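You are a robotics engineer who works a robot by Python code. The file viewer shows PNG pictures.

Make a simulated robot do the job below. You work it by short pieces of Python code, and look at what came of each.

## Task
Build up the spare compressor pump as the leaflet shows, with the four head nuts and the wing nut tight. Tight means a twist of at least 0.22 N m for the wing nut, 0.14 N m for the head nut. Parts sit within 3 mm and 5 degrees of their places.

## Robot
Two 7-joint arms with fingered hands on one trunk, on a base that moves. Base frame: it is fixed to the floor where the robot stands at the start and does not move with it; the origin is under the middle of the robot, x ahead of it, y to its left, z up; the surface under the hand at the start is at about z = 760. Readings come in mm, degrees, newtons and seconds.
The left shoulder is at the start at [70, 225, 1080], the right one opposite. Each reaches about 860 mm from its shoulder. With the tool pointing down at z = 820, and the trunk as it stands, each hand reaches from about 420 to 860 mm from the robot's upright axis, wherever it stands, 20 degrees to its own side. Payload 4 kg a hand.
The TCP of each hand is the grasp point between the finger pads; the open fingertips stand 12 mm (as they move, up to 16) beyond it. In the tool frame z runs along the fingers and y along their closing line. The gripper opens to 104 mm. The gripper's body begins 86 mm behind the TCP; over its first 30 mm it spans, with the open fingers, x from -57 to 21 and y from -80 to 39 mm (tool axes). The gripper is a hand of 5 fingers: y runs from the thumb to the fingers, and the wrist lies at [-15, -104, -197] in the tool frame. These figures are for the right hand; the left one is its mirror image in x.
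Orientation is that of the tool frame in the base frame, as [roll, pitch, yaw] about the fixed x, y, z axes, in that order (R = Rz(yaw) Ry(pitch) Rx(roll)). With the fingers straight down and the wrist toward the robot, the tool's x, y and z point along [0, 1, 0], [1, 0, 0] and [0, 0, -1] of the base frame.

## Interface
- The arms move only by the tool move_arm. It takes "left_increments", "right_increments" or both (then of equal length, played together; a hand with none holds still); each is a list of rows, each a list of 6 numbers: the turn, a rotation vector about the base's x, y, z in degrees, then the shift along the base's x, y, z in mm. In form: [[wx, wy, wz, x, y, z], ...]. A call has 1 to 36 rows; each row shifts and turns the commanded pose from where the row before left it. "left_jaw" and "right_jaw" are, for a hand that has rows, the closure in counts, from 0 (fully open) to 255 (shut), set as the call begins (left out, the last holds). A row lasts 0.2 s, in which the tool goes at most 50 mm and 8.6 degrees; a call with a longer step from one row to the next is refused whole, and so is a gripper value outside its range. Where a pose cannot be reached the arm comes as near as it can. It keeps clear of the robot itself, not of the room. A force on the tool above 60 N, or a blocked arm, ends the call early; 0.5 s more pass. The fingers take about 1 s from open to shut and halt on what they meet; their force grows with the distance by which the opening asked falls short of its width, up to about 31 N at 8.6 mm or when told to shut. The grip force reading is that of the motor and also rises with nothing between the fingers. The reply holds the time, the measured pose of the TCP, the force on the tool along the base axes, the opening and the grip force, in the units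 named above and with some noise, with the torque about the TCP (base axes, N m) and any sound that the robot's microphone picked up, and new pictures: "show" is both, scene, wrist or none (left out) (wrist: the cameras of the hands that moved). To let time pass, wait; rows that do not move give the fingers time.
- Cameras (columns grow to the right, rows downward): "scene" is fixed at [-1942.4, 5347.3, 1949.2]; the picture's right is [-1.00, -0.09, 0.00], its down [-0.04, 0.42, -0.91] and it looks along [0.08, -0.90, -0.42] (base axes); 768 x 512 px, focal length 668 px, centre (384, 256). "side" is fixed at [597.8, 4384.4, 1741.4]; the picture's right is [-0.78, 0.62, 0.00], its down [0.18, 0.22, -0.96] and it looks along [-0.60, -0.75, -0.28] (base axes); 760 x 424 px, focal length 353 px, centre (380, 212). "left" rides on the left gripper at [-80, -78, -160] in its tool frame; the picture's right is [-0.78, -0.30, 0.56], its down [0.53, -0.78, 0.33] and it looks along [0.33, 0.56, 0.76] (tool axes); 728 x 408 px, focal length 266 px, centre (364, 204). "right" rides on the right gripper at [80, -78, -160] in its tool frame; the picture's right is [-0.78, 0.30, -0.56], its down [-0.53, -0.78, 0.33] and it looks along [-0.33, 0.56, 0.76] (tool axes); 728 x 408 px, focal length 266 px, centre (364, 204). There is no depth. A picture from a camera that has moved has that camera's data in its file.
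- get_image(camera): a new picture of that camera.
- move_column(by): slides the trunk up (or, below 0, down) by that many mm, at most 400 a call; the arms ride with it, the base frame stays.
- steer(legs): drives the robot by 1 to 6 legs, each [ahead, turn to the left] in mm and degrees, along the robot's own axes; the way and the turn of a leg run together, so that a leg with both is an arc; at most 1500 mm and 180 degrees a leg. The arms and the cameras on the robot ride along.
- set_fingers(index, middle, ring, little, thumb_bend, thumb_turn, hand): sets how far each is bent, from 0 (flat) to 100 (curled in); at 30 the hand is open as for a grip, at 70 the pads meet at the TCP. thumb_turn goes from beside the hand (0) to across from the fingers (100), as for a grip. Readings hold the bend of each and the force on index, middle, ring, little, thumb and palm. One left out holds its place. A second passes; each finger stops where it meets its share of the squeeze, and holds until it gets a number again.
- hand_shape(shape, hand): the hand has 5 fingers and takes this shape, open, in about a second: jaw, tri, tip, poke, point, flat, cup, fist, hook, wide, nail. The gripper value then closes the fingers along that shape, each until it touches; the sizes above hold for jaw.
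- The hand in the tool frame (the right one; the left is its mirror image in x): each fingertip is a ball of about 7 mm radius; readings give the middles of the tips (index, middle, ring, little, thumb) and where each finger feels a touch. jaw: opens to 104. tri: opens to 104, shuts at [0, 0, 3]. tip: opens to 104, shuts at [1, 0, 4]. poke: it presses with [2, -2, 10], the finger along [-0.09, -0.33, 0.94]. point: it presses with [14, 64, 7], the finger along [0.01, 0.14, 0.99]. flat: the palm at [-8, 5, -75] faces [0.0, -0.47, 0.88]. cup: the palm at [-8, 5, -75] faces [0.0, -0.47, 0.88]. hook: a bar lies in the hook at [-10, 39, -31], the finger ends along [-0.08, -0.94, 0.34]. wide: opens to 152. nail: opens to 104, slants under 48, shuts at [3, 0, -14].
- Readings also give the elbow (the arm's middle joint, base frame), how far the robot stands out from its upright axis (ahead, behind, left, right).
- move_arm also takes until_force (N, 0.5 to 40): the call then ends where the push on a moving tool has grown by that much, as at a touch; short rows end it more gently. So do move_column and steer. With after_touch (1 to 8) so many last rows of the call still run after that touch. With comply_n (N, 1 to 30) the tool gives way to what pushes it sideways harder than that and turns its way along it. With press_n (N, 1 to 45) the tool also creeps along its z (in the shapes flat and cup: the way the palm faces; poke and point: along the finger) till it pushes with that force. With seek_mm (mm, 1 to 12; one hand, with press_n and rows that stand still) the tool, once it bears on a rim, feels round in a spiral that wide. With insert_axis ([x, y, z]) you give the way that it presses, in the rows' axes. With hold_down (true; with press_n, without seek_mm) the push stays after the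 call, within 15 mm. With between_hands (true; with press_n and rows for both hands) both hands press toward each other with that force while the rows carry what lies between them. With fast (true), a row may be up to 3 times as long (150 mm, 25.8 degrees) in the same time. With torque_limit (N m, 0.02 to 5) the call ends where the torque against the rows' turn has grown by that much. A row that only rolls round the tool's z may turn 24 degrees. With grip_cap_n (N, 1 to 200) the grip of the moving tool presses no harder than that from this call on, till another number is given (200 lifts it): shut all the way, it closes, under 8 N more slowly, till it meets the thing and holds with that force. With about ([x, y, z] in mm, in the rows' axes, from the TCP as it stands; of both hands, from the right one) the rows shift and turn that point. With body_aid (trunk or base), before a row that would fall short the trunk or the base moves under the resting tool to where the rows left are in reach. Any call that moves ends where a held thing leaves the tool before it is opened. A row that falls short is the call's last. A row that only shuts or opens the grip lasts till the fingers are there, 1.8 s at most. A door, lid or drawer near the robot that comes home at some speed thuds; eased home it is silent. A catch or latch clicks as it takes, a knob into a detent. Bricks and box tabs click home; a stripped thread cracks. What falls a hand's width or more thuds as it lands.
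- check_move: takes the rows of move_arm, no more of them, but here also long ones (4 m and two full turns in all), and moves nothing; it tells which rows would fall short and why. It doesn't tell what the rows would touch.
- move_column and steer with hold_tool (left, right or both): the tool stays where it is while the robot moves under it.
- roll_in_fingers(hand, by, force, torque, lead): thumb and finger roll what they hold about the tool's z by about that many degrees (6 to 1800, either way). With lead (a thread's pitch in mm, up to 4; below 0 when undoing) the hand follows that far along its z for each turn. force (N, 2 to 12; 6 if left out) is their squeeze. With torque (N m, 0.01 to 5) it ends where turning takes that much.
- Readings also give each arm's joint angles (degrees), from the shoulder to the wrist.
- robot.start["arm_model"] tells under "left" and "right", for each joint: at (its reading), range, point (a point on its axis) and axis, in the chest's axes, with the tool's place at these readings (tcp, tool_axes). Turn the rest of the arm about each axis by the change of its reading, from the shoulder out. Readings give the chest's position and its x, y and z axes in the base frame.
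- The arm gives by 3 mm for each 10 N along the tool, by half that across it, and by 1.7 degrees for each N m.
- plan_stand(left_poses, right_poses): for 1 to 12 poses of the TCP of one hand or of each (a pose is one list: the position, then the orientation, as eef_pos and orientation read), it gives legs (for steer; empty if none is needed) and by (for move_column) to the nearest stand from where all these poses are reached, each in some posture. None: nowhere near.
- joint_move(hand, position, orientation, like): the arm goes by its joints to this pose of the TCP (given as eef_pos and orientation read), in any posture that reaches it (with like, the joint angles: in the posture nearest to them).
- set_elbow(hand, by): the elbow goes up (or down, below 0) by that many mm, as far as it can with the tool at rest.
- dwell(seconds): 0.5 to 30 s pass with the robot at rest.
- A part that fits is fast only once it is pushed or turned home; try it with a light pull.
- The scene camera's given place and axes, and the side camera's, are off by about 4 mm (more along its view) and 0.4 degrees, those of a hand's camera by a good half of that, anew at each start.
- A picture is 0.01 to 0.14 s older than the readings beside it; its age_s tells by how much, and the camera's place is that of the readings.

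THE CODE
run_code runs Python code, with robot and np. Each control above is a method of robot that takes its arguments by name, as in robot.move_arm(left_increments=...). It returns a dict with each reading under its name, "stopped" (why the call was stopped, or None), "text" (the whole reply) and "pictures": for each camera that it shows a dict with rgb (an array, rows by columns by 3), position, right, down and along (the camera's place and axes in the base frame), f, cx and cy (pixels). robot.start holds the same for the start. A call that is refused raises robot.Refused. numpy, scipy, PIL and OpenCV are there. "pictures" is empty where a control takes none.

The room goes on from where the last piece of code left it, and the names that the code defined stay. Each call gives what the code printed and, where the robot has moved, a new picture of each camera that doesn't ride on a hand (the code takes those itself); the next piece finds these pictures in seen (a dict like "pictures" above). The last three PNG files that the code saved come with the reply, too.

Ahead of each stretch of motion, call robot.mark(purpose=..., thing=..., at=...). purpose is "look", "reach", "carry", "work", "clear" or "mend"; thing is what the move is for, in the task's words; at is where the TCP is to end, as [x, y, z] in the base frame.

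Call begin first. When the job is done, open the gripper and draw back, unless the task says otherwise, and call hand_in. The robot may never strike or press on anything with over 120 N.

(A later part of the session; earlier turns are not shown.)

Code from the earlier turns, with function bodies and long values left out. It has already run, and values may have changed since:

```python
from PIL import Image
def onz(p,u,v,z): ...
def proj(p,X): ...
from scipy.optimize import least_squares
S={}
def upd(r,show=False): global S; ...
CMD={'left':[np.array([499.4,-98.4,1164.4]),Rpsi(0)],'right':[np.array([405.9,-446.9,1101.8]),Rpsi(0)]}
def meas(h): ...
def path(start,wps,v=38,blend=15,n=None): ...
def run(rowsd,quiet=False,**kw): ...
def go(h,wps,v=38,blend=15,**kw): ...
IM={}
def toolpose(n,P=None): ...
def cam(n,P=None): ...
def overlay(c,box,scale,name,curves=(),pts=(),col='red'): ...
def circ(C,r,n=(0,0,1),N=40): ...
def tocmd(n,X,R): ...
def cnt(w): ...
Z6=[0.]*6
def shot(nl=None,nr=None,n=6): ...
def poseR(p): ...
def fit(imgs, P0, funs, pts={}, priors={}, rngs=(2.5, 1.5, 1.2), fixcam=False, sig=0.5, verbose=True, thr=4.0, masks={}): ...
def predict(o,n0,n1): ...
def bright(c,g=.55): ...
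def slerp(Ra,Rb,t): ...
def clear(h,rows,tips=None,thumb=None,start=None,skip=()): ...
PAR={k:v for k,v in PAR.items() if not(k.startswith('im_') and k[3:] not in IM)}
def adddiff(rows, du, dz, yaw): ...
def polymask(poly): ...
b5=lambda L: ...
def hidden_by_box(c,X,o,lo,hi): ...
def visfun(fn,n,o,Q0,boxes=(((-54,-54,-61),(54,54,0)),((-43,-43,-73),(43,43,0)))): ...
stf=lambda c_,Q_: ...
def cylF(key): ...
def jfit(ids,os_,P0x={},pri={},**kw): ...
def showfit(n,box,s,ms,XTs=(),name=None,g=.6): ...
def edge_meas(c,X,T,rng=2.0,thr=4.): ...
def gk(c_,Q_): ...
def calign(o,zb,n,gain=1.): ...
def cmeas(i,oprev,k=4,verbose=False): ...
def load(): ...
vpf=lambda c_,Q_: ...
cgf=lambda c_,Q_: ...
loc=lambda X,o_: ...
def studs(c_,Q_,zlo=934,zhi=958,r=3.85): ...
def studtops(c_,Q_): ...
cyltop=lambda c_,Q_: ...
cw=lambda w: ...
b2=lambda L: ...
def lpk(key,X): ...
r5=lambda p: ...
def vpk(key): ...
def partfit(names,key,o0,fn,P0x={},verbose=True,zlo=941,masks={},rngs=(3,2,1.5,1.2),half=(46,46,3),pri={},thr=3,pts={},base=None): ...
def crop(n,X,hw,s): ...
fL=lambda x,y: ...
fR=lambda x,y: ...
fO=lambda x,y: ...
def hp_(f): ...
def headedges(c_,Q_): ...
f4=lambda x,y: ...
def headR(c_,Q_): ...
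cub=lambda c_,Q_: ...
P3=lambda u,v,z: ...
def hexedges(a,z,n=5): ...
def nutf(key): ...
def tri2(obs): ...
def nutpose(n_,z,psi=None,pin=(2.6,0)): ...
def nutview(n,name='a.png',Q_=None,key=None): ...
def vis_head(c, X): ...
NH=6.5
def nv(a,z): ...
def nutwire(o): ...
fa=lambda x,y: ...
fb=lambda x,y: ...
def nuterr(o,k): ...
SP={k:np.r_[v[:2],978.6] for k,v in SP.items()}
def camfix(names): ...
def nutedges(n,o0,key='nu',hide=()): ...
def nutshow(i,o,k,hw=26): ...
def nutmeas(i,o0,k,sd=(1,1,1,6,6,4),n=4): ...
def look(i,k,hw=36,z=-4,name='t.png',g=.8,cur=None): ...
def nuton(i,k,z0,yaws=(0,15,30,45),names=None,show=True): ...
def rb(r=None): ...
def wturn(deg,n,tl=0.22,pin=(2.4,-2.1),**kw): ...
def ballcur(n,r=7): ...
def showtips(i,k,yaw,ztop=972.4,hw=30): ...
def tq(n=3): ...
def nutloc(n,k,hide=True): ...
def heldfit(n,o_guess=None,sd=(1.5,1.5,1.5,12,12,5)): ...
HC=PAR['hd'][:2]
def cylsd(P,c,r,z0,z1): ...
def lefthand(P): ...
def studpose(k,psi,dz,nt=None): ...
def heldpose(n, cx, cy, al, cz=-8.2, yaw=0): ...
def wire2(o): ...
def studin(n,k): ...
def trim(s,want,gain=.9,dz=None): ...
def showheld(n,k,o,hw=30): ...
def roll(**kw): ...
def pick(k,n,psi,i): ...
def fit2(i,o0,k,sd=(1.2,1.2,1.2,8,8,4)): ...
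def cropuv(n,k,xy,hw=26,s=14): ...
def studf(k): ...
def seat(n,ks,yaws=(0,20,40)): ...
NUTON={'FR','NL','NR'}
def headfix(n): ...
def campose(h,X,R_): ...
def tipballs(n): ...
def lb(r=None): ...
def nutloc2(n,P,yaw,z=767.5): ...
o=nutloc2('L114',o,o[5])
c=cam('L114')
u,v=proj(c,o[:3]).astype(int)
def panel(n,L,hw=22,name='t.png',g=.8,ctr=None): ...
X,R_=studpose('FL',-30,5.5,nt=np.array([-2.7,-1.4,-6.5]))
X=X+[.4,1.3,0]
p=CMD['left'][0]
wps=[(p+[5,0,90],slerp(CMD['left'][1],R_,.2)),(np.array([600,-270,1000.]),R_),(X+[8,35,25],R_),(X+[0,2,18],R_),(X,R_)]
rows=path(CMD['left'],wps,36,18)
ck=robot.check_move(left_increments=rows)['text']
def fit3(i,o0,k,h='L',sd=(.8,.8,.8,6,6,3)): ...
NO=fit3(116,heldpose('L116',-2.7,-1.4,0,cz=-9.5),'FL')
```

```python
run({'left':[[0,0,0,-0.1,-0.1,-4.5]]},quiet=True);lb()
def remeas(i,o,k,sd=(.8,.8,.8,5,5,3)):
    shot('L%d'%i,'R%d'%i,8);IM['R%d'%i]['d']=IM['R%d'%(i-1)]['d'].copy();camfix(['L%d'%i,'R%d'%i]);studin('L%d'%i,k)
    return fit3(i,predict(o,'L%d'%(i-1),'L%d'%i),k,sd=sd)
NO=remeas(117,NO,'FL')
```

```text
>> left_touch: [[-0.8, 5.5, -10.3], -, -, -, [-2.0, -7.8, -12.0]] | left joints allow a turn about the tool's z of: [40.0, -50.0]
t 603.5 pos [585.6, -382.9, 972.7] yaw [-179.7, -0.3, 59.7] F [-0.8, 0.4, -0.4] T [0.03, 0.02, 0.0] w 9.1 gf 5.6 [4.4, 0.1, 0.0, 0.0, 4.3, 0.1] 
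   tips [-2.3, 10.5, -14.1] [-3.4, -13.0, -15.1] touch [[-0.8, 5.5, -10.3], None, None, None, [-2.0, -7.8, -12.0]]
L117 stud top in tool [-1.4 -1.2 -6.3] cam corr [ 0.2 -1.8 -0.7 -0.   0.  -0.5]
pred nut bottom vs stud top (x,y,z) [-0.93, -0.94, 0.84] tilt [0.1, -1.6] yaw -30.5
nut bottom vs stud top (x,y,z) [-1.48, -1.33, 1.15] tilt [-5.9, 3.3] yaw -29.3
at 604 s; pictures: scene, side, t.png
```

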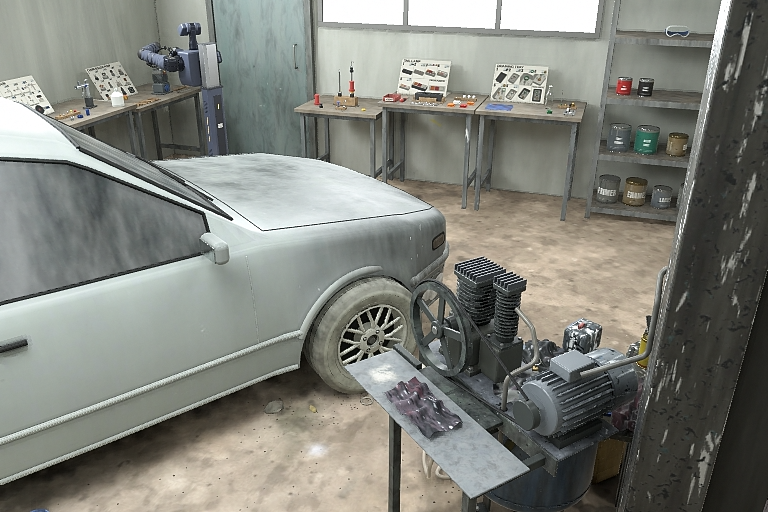

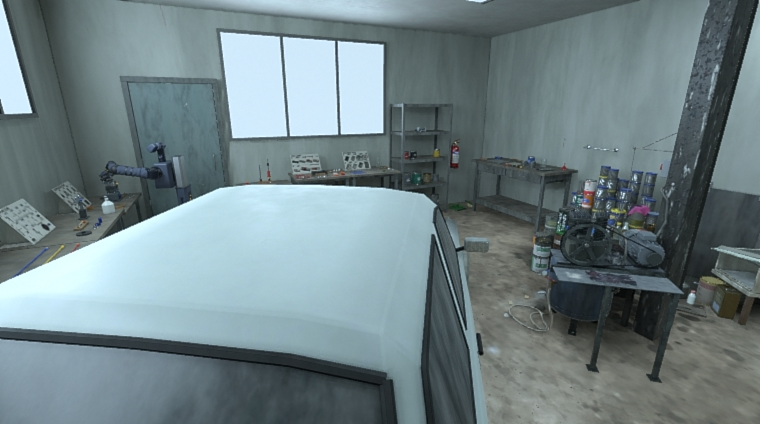

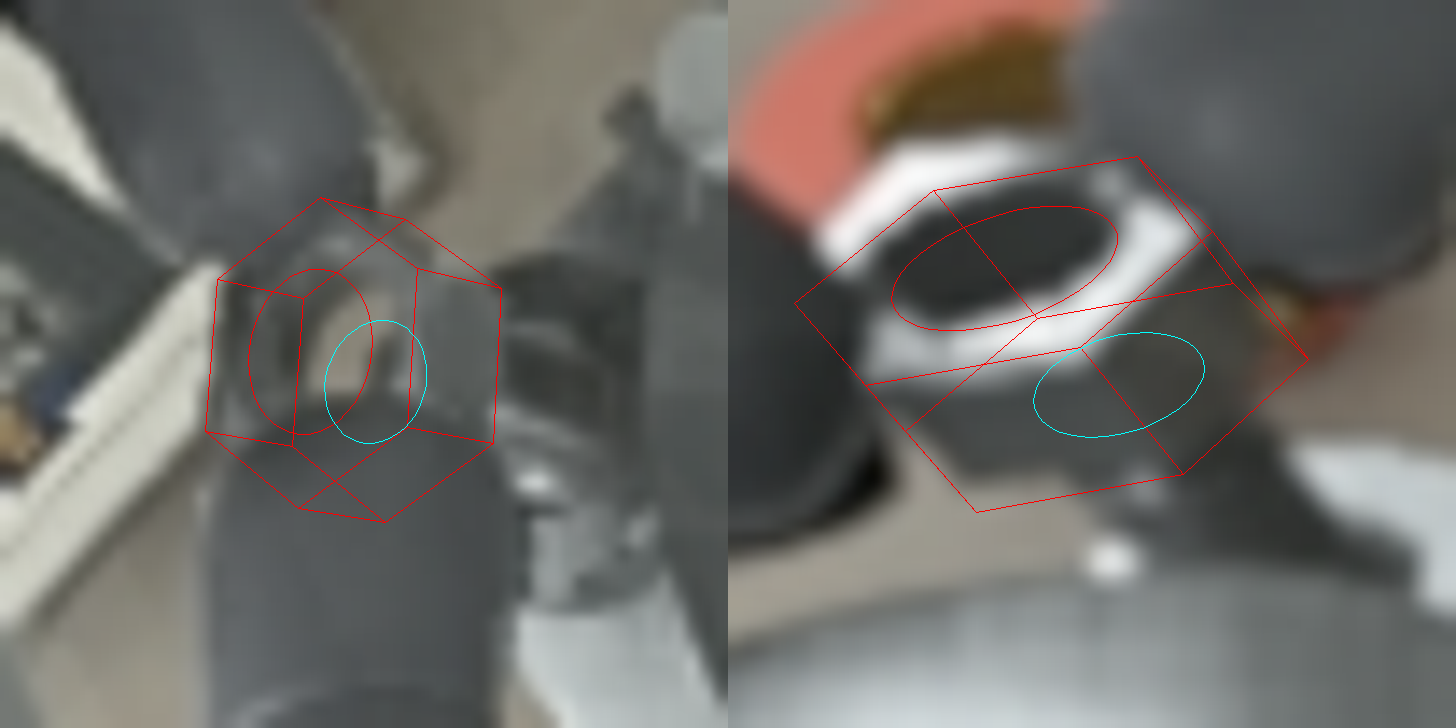

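```python
Z=np.array([0,0,1.])
def headwire():
    L=[]
    for k in SP: L+=[(circ(SP[k],3.1,Z),'cyan'),(circ(np.r_[SP[k][:2],965.9],9,Z),'cyan')]
    L+=[(circ(np.r_[HC,985.6],27.6,Z),'lime'),(circ(np.r_[HC,989.3],12.4,Z),'lime'),(circ(np.r_[HC,1030.2],2.5,Z),'lime')]
    return L
W_=Image.new('RGB',(1500,1500))
for j,n in enumerate(('L116','L117')):
    c=cam(n);overlay(bright(c,.7),(330,190,630,340),5,'t.png',headwire());W_.paste(Image.open('t.png'),(0,750*j))
W_.save('t.png')
```

```text
at 604 s; pictures: t.png
```

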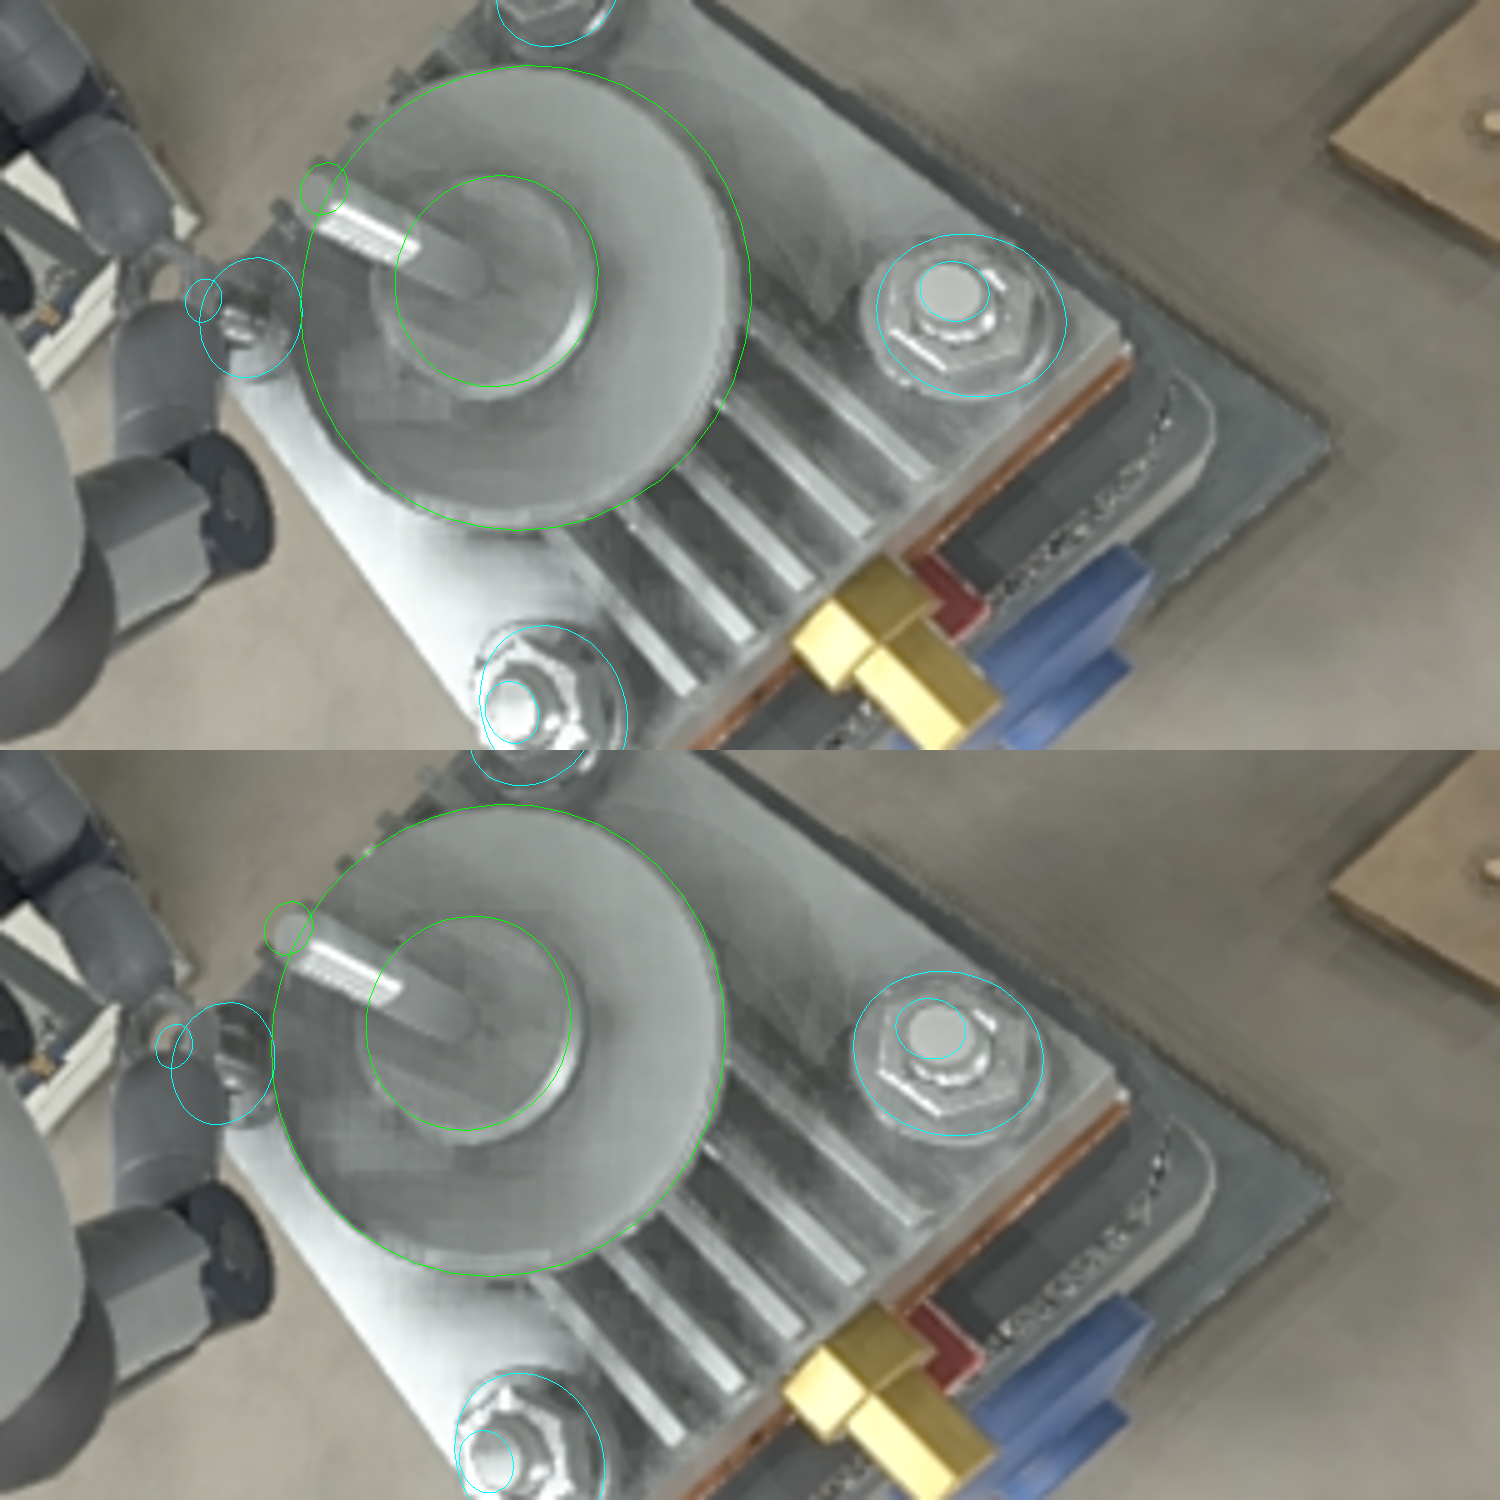

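```python
from scipy.ndimage import map_coordinates
def discctr(n,P,r,rng=3.):
    c=cam(n);g=c['rgb'].astype(float).mean(2);a=np.linspace(0,2*np.pi,40,endpoint=False);E=np.c_[np.cos(a),np.sin(a),0*a]
    ui=proj(c,P+E*(r-.45));uo=proj(c,P+E*(r+.45));um=proj(c,P+E*(r*.5));best=None
    for du in np.arange(-rng,rng+.01,.2):
        for dv in np.arange(-rng,rng+.01,.2):
            f=lambda U:map_coordinates(g,[U[:,1]+dv-.5,U[:,0]+du-.5],order=1,mode='nearest')
            i_,o_,m_=f(ui),f(uo),f(um);sc=np.minimum(np.abs(i_-o_),25).mean()-1.0*np.minimum(np.abs(i_-m_.mean()),25).mean()
            if best is None or sc>best[0]: best=(sc,du,dv)
    return proj(c,P)+best[1:],best
def studcal(n,ks=('FR','NL','NR','C'),rng=3.):
    pts=[]
    for k in ks:
        P=np.r_[HC,1030.2] if k=='C' else SP[k];uv,b=discctr(n,P,2.45 if k=='C' else 3.1,rng);pts.append((P,uv));print(k,np.round(b,1),end=' ')
    def f(d):
        Q=dict(PAR);Q['im_'+n]=d;c=cam(n,Q);return np.r_[np.concatenate([(proj(c,P)-uv)/.35 for P,uv in pts]),(d-[0,-1.3,0,0,0,0])/[1,1,1,.15,.15,.15]]
    s=least_squares(f,IM[n]['d'].copy(),loss='soft_l1');IM[n]['d']=s.x;print('\n',n,np.round(s.x,2),'res',np.round(s.fun[:2*len(pts)]*.35,1));return pts
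for n in('L116','L117'): studcal(n);studin(n,'FL')
W_=Image.new('RGB',(1500,1500))
for j,n in enumerate(('L116','L117')):
    c=cam(n);overlay(bright(c,.7),(330,170,630,345),4,'t.png',headwire());W_.paste(Image.open('t.png'),(0,750*j))
W_.save('t.png')
```

```text
FR [12.5 -0.8  0.4] NL [ 6.6 -0.2 -0.2] NR [20.  -1.2  0.4] C [11.7 -2.2  1.8] 
 L116 [-0.8 -1.6 -1.2  0.3 -0.1 -0. ] res [-0.1  0.  -0.2  0.1 -0.1  0.1  1.8 -0.2]
L116 stud top in tool [-2.4 -1.4 -0.9] cam corr [-0.8 -1.6 -1.2  0.3 -0.1 -0. ]
FR [12.9  2.8  0.8] NL [6.4 2.  0.2] NR [20.   2.   1.4] C [10.7  1.4  1.8] 
 L117 [ 0.7 -1.2  0.8  0.2 -0.1 -0. ] res [-0.5 -0.1 -0.3  0.2  0.   0.2  1.1 -0.3]
L117 stud top in tool [-2.2 -1.4 -4.8] cam corr [ 0.7 -1.2  0.8  0.2 -0.1 -0. ]
at 604 s; pictures: t.png
```

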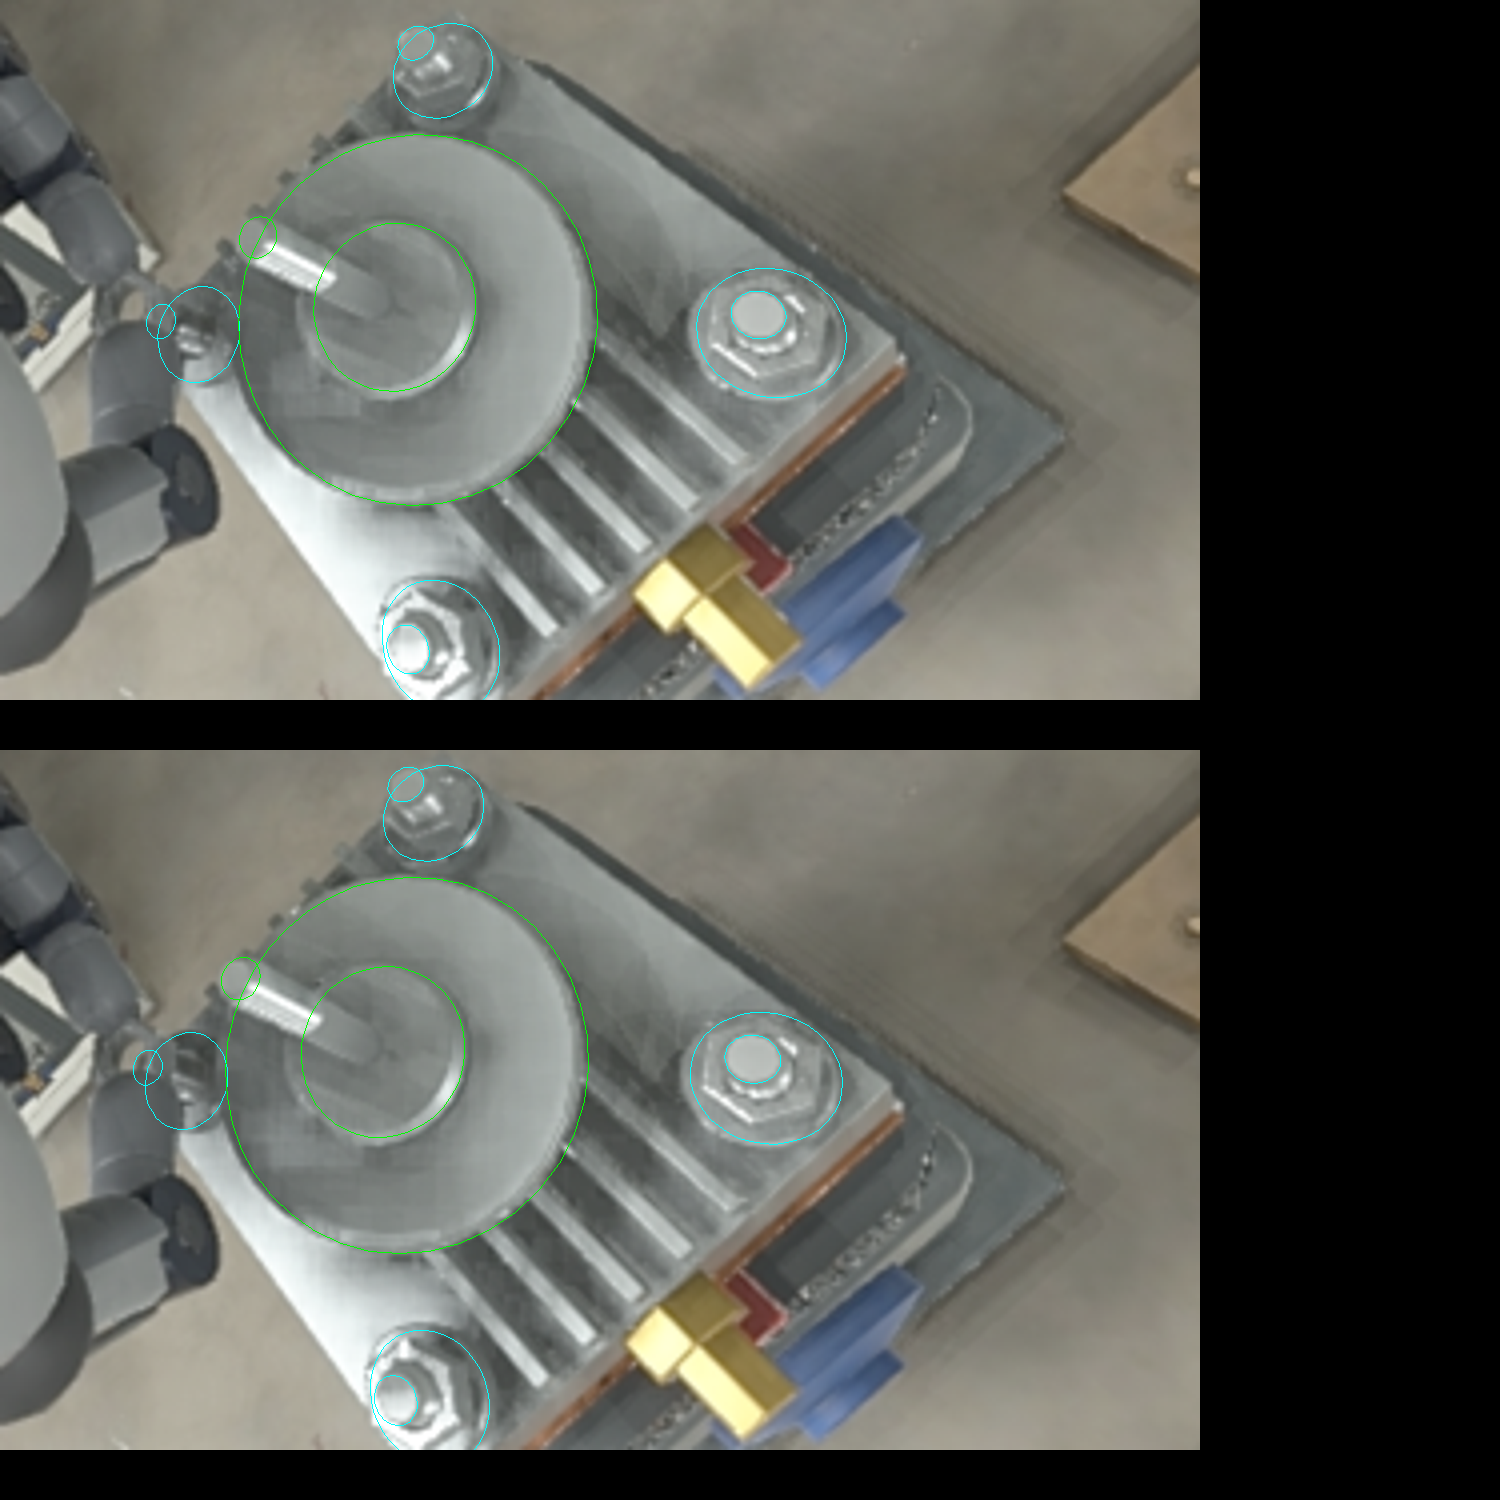

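```python
o116=fit3(116,heldpose('L116',-2.7,-1.4,0,cz=-10.2),'FL',sd=(.8,.8,.8,3,3,3))
p,Rt=toolpose('L116');print('centre in tool',np.round((o116[:3]-poseR(o116)[:,2]*NH/2-p)@Rt,2))
NO=predict(o116,'L116','L117');nuterr(NO,'FL')
IM['R117']['d']=IM['R116']['d'].copy();studcal('R116',ks=('FR','NL','NR','FL'));studcal('R117',ks=('FR','NL','NR'))
nutshow(117,NO,'FL')
```

```text
pred nut bottom vs stud top (x,y,z) [-0.09, -0.34, 6.07] tilt [0.8, 0.1] yaw -30.3
nut bottom vs stud top (x,y,z) [-0.29, -0.29, 6.49] tilt [1.1, -1.7] yaw -28.7
centre in tool [ -2.8  -1.7 -10.6]
nut bottom vs stud top (x,y,z) [-0.5, -0.43, 2.57] tilt [1.0, -1.6] yaw -28.7
FR [ 9.5  0.  -0.2] NL [11.6  0.4  0.6] NR [15.4  0.2  0.2] FL [11.7  0.  -0.2] 
 R116 [ 0.1  0.1 -0.6  0.   0.1  0. ] res [-0.   0.2 -0.1 -0.3  0.1 -0.1 -0.1  0.3]
FR [ 9.5  0.6 -0.4] NL [11.4  1.8  0.6] NR [16.8  1.2  0.2] 
 R117 [-0.1  0.3 -0.3  0.1  0.   0. ] res [-0.1  0.6 -0.2 -0.1  0.2 -0.2]
at 604 s; pictures: t.png
```

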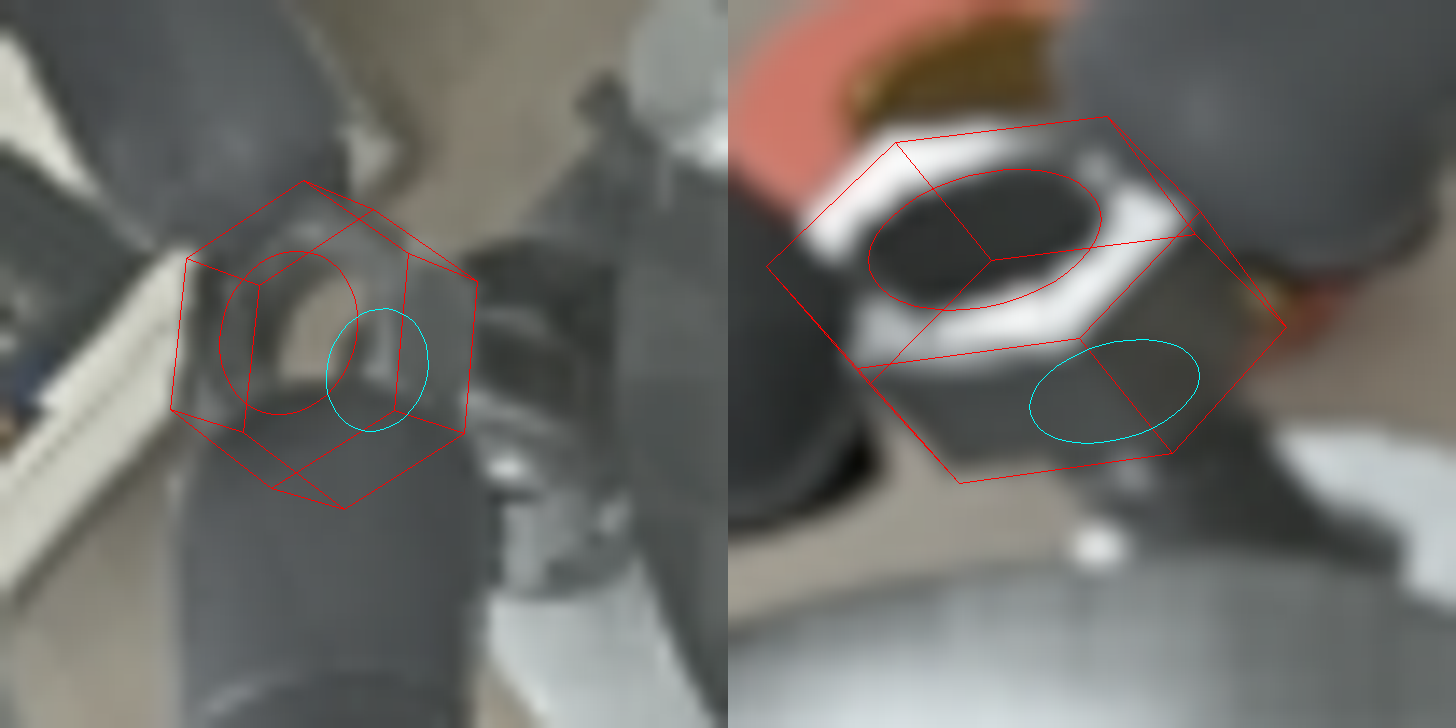

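```python
run({'left':[[0,0,0,0.4,0.35,-3.7]]},quiet=True);lb()
def remeas(i,o,k,sd=(.6,.6,.6,4,4,3)):
    shot('L%d'%i,'R%d'%i,8);IM['R%d'%i]['d']=IM['R%d'%(i-1)]['d'].copy();IM['L%d'%i]['d']=np.array([0,-1.3,0,.2,-.1,0])
    studcal('L%d'%i,ks=('FR','NL','NR'),rng=4);studcal('R%d'%i,ks=('FR','NL','NR'));studin('L%d'%i,k)
    return fit3(i,predict(o,'L%d'%(i-1),'L%d'%i),k,sd=sd)
NO=remeas(118,NO,'FL')
```

```text
>> left_touch: [[-1.5, 4.1, -9.1], -, -, -, [-3.4, -9.5, -9.2]] | left joints allow a turn about the tool's z of: [40.0, -50.0]
t 604.2 pos [586.9, -381.7, 969.3] yaw [-179.7, -0.2, 59.9] F [0.7, -0.1, 1.8] T [0.0, 0.05, 0.01] w 8.9 gf 5.1 [1.1, 0.0, 0.1, 0.0, 1.0, 0.1] 
   tips [-5.0, 9.4, -14.9] [-3.4, -13.0, -15.1] touch [[-1.5, 4.1, -9.1], None, None, None, [-3.4, -9.5, -9.2]]
FR [14.2  0.6  0.4] NL [6.4 0.8 0.6] NR [20.4  0.6  0.4] 
 L118 [ 0.3 -1.4  0.1  0.   0.  -0.1] res [-0.1  0.  -0.1 -0.1  0.1  0.1]
FR [ 9.5  0.  -0.8] NL [11.9 -0.4 -1. ] NR [16.7  0.   0. ] 
 R118 [-0.2  0.2 -0.4 -0.   0.   0. ] res [ 0.1  0.2 -0.1  0.2 -0.1 -0.6]
L118 stud top in tool [-3.3 -1.1 -8.2] cam corr [ 0.3 -1.4  0.1  0.   0.  -0.1]
pred nut bottom vs stud top (x,y,z) [-0.11, 0.73, -0.86] tilt [0.6, -1.5] yaw -28.7
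nut bottom vs stud top (x,y,z) [0.18, -0.05, -0.95] tilt [-5.1, 0.2] yaw -30.2
at 604 s; pictures: scene, side, t.png
```

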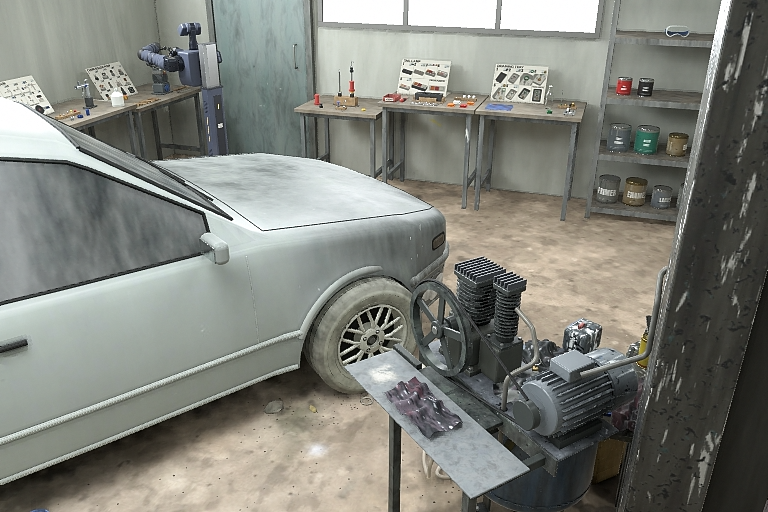

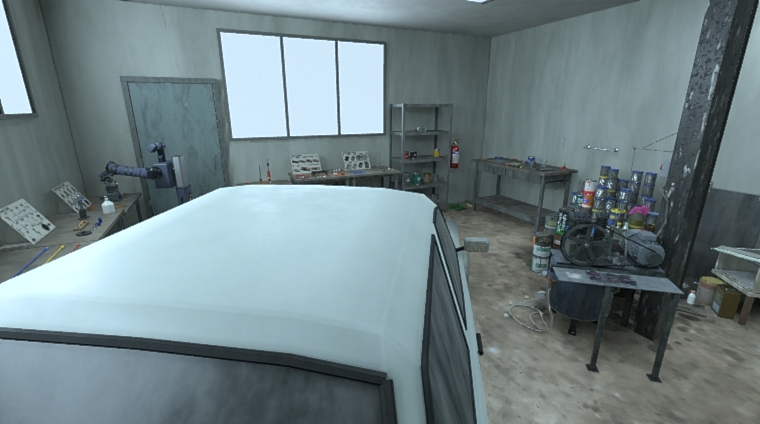

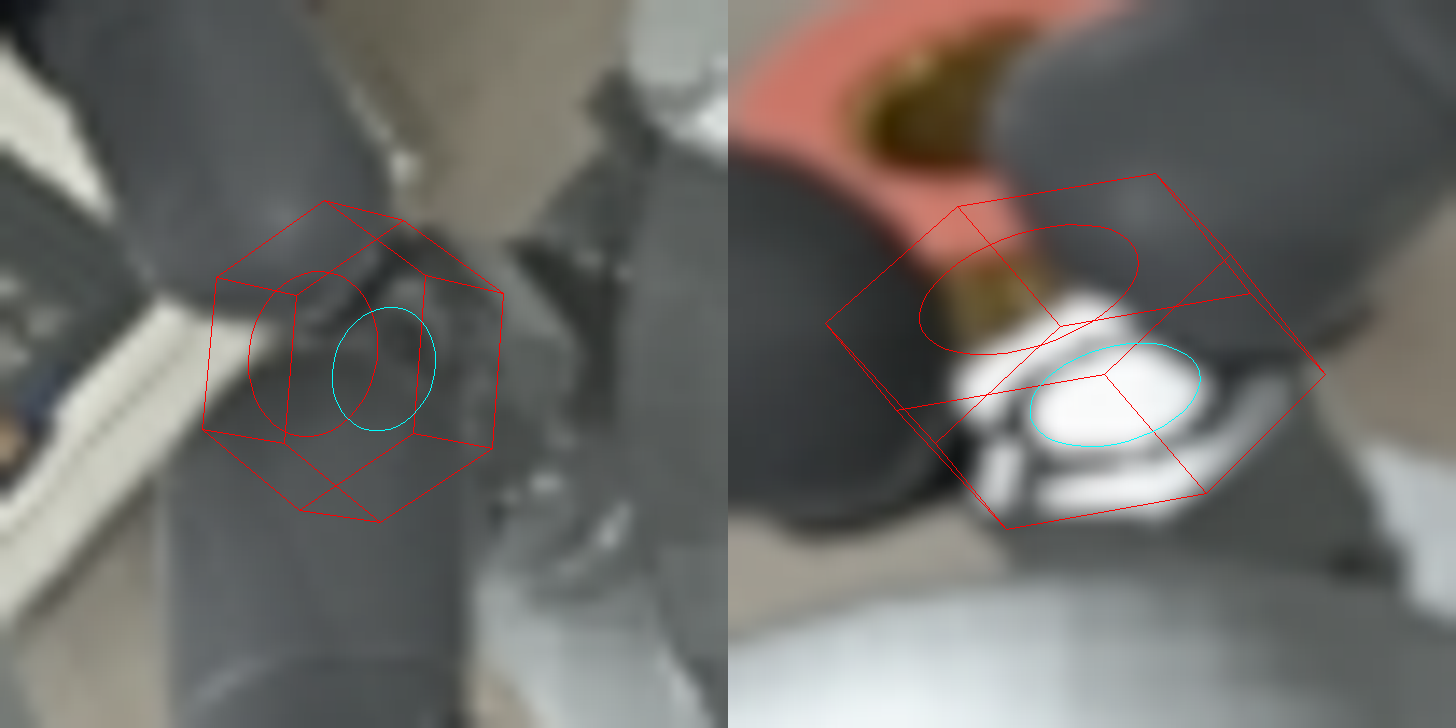

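```python
robot.mark(purpose='work',thing='head nut 4',at=[586.5,-382.5,960])
b=CMD['left'][1]@np.array([-0.6,0.1,5.2])
run({'left':[Z6,Z6,[0,0,0,*map(float,b)]]},left_jaw=cnt(17),grip_cap_n=200,quiet=True);lb()
def rollL(**kw):
    r=upd(robot.roll_in_fingers(hand='left',**kw));lb();CMD['left']=meas('left')
    print([l for l in r['text'].split('\n') if l.startswith(('fingers rolled','strokes','stopped','heard'))]);return r
r=rollL(by=800,lead=1.8,force=6)
NUTON.add('FL')
def cal2(i,k):
    shot('L%d'%i,'R%d'%i,8);IM['R%d'%i]['d']=IM['R%d'%(i-1)]['d'].copy();IM['L%d'%i]['d']=np.array([0,-1.3,0,.1,-.1,0])
    studcal('L%d'%i,ks=[q for q in SP if q!=k],rng=4);studcal('R%d'%i,ks=[q for q in SP if q!=k]);return studin('L%d'%i,k)
s=cal2(119,'FL');look(119,'FL',hw=26,z=-4,cur=[(circ(np.r_[SP['FL'][:2],z],7,Z),col_) for z,col_ in((971.7,'red'),(974,'yellow'))])
```

```text
>> left joints allow a turn about the tool's z of: [40.0, -50.0]
t 605.9 pos [588.2, -383.6, 964.4] yaw [-179.7, -0.2, 59.9] F [1.1, 0.5, -0.1] T [0.0, -0.02, 0.01] w 17.4 gf 0.1 [0.0, 0.0, 0.1, 0.0, 0.0, 0.0] 
   tips [-2.7, 15.0, -13.5] [-2.4, -15.9, -15.1] touch None
t 655.6 pos [587.1, -382.6, 961.2] yaw [-179.6, -0.2, 60.0] F [0.1, 0.6, 0.2] T [-0.02, 0.01, 0.0] w 16.5 gf 0.0 [0.0, 0.0, 0.0, 0.0, 0.0, 0.0] 
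   tips [-2.7, 15.0, -13.5] [-2.4, -15.9, -15.1] touch None
['fingers rolled: 798.0', 'strokes: 24']
FR [15.3  0.  -1.6] NL [ 5.2  0.4 -1.6] NR [21.1  0.  -2.4] 
 L119 [-0.3 -0.6 -0.4  0.  -0.  -0.1] res [-0.   0.1 -0.1 -0.2  0.2  0.2]
FR [10.1  0.2 -0.4] NL [11.9  0.4  1. ] NR [15.9  0.2  0.8] 
 R119 [-0.1  0.5 -0.4  0.1  0.  -0. ] res [-0.1  0.8 -0.1 -0.1  0.1 -0.1]
L119 stud top in tool [ -2.9  -1.8 -17. ] cam corr [-0.3 -0.6 -0.4  0.  -0.  -0.1]
at 656 s; pictures: scene, side, t.png
```

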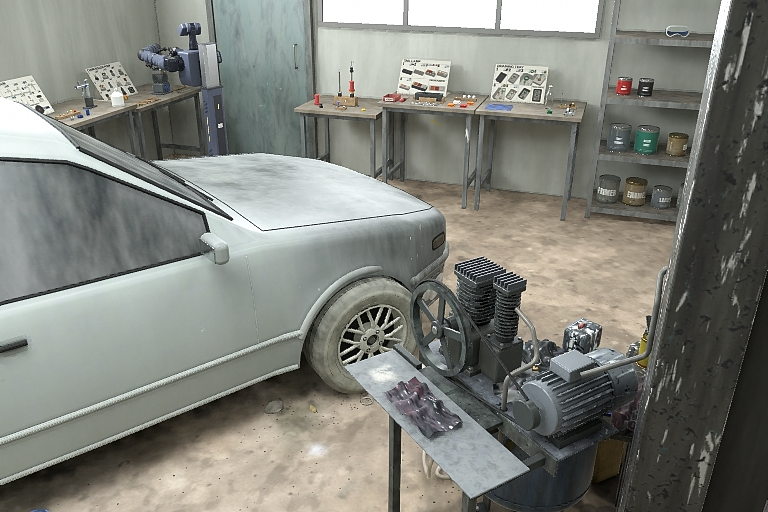

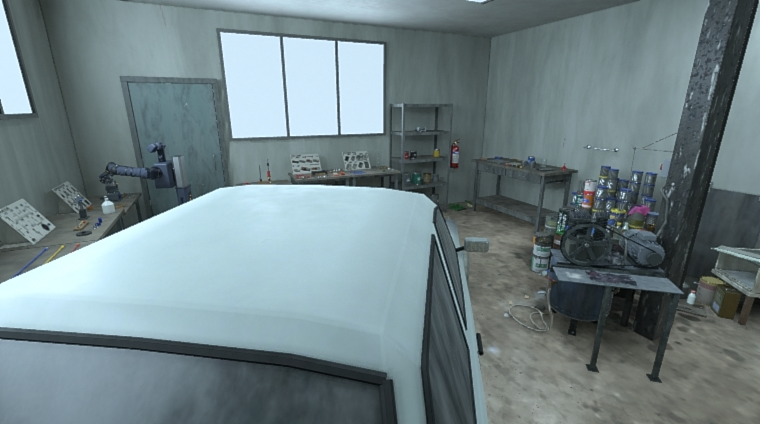

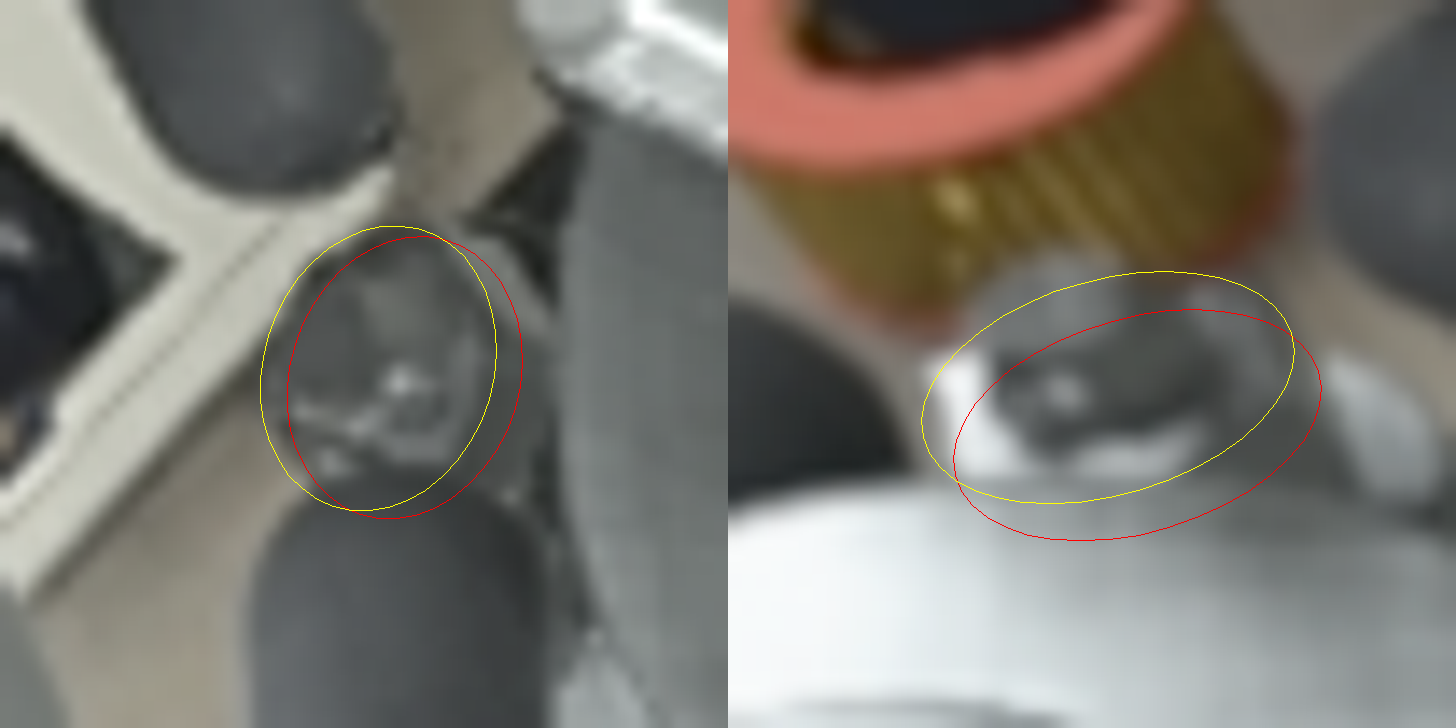

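```python
r=rollL(by=640,lead=1.3,force=6)
s=cal2(120,'FL');look(120,'FL',hw=26,z=-4,cur=[(circ(np.r_[SP['FL'][:2],z],7,Z),col_) for z,col_ in((971.7,'red'),(974,'yellow'))])
```

```text
t 699.8 pos [587.9, -381.2, 962.1] yaw [-179.6, -0.2, 60.0] F [0.4, 0.9, -0.3] T [0.01, -0.04, -0.05] w 16.5 gf 0.0 [0.0, 0.0, 0.0, 0.0, 0.0, 0.1] 
   tips [-2.7, 15.0, -13.5] [-2.8, -15.6, -16.3] touch None
['fingers rolled: 640.0', 'strokes: 21']
FR [14.4 -1.   1. ] NL [ 7.1 -1.   0.8] NR [19.8 -2.   0.8] 
 L120 [-0.5 -2.1  0.2  0.  -0.  -0.1] res [-0.1  0.  -0.1 -0.2  0.3  0.1]
FR [10.  -0.2 -0.6] NL [12.2  0.2  0.2] NR [15.8  0.   0. ] 
 R120 [-0.3  0.2 -0.2  0.1  0.1 -0.1] res [-0.   0.7 -0.1 -0.1  0.  -0.1]
L120 stud top in tool [ -2.8  -2.2 -16.1] cam corr [-0.5 -2.1  0.2  0.  -0.  -0.1]
at 700 s; pictures: scene, side, t.png
```

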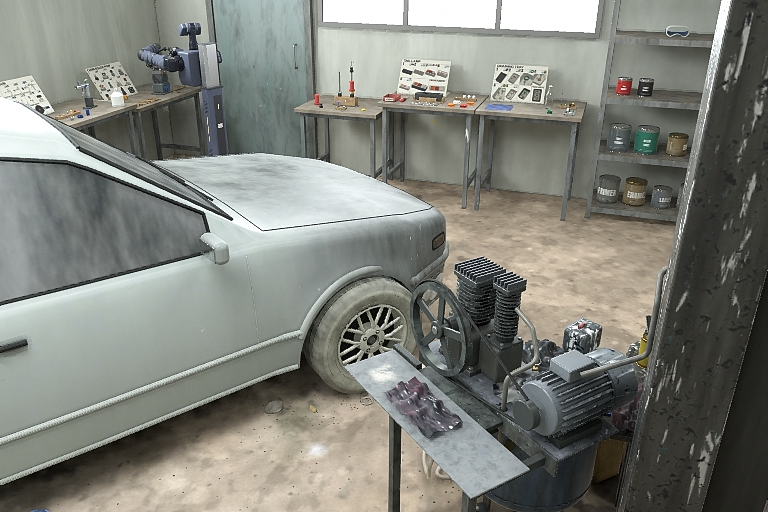

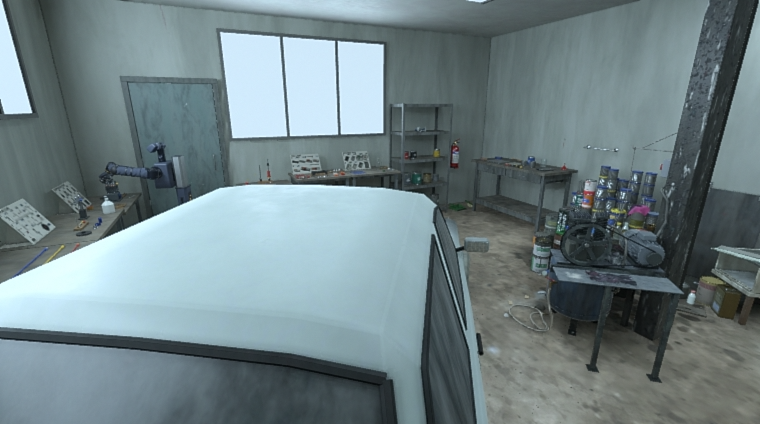

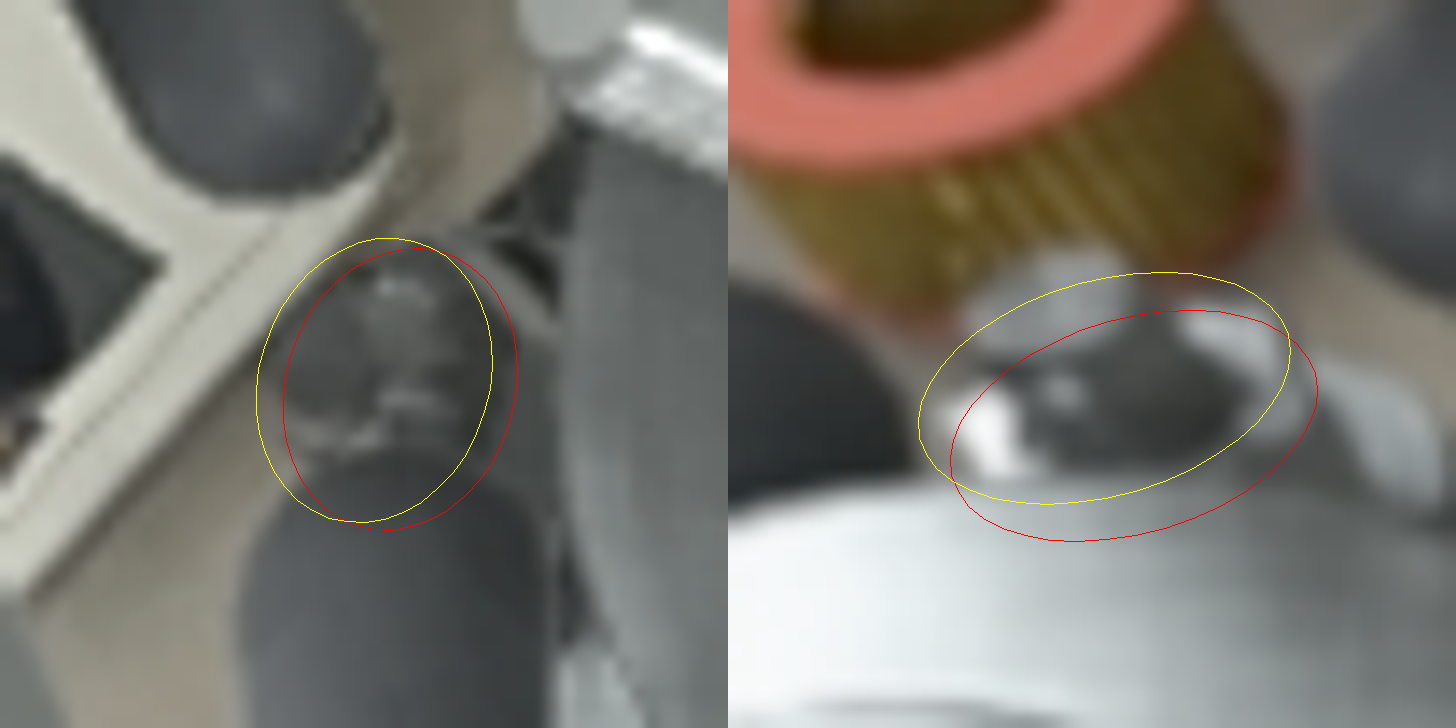

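```python
run({'left':[[0,0,0,0,0,-2.6]]},quiet=True);lb()
r=rollL(by=360,force=6)
s=cal2(121,'FL');look(121,'FL',hw=26,z=-4,cur=[(circ(np.r_[SP['FL'][:2],z],7,Z),col_) for z,col_ in((971.7,'red'),(974,'yellow'))])
```

```text
>> left joints allow a turn about the tool's z of: [40.0, -50.0]
t 700.3 pos [587.9, -383.5, 960.7] yaw [-179.6, -0.2, 60.0] F [0.2, -1.4, -0.2] T [0.01, 0.04, -0.01] w 19.3 gf 0.0 [0.1, 0.1, 0.1, 0.0, 0.1, 0.0] 
   tips [-3.0, 17.0, -12.7] [-2.1, -17.7, -15.2] touch None
t 727.2 pos [587.9, -383.1, 960.3] yaw [-179.7, -0.2, 59.8] F [0.8, 1.0, 0.1] T [-0.02, 0.01, -0.04] w 16.0 gf 0.0 [0.1, 0.1, 0.0, 0.0, 0.0, 0.0] 
   tips [-3.3, 14.5, -13.4] [-2.0, -15.7, -15.0] touch None
['fingers rolled: 359.0', 'strokes: 12']
FR [13.3 -0.2 -1.4] NL [ 5.7 -0.8 -1.6] NR [20.8 -0.8 -1.8] 
 L121 [-0.6 -0.8 -0.5 -0.  -0.   0. ] res [-0.3  0.1  0.1 -0.1  0.1  0.1]
FR [10.4  0.  -0.8] NL [11.7  0.  -0.2] NR [15.6 -0.2  0.2] 
 R121 [-0.2  0.2 -0.3  0.   0.1 -0. ] res [ 0.   0.7 -0.1 -0.   0.  -0.3]
L121 stud top in tool [ -2.7  -2.1 -18.6] cam corr [-0.6 -0.8 -0.5 -0.  -0.   0. ]
at 727 s; pictures: scene, side, t.png
```

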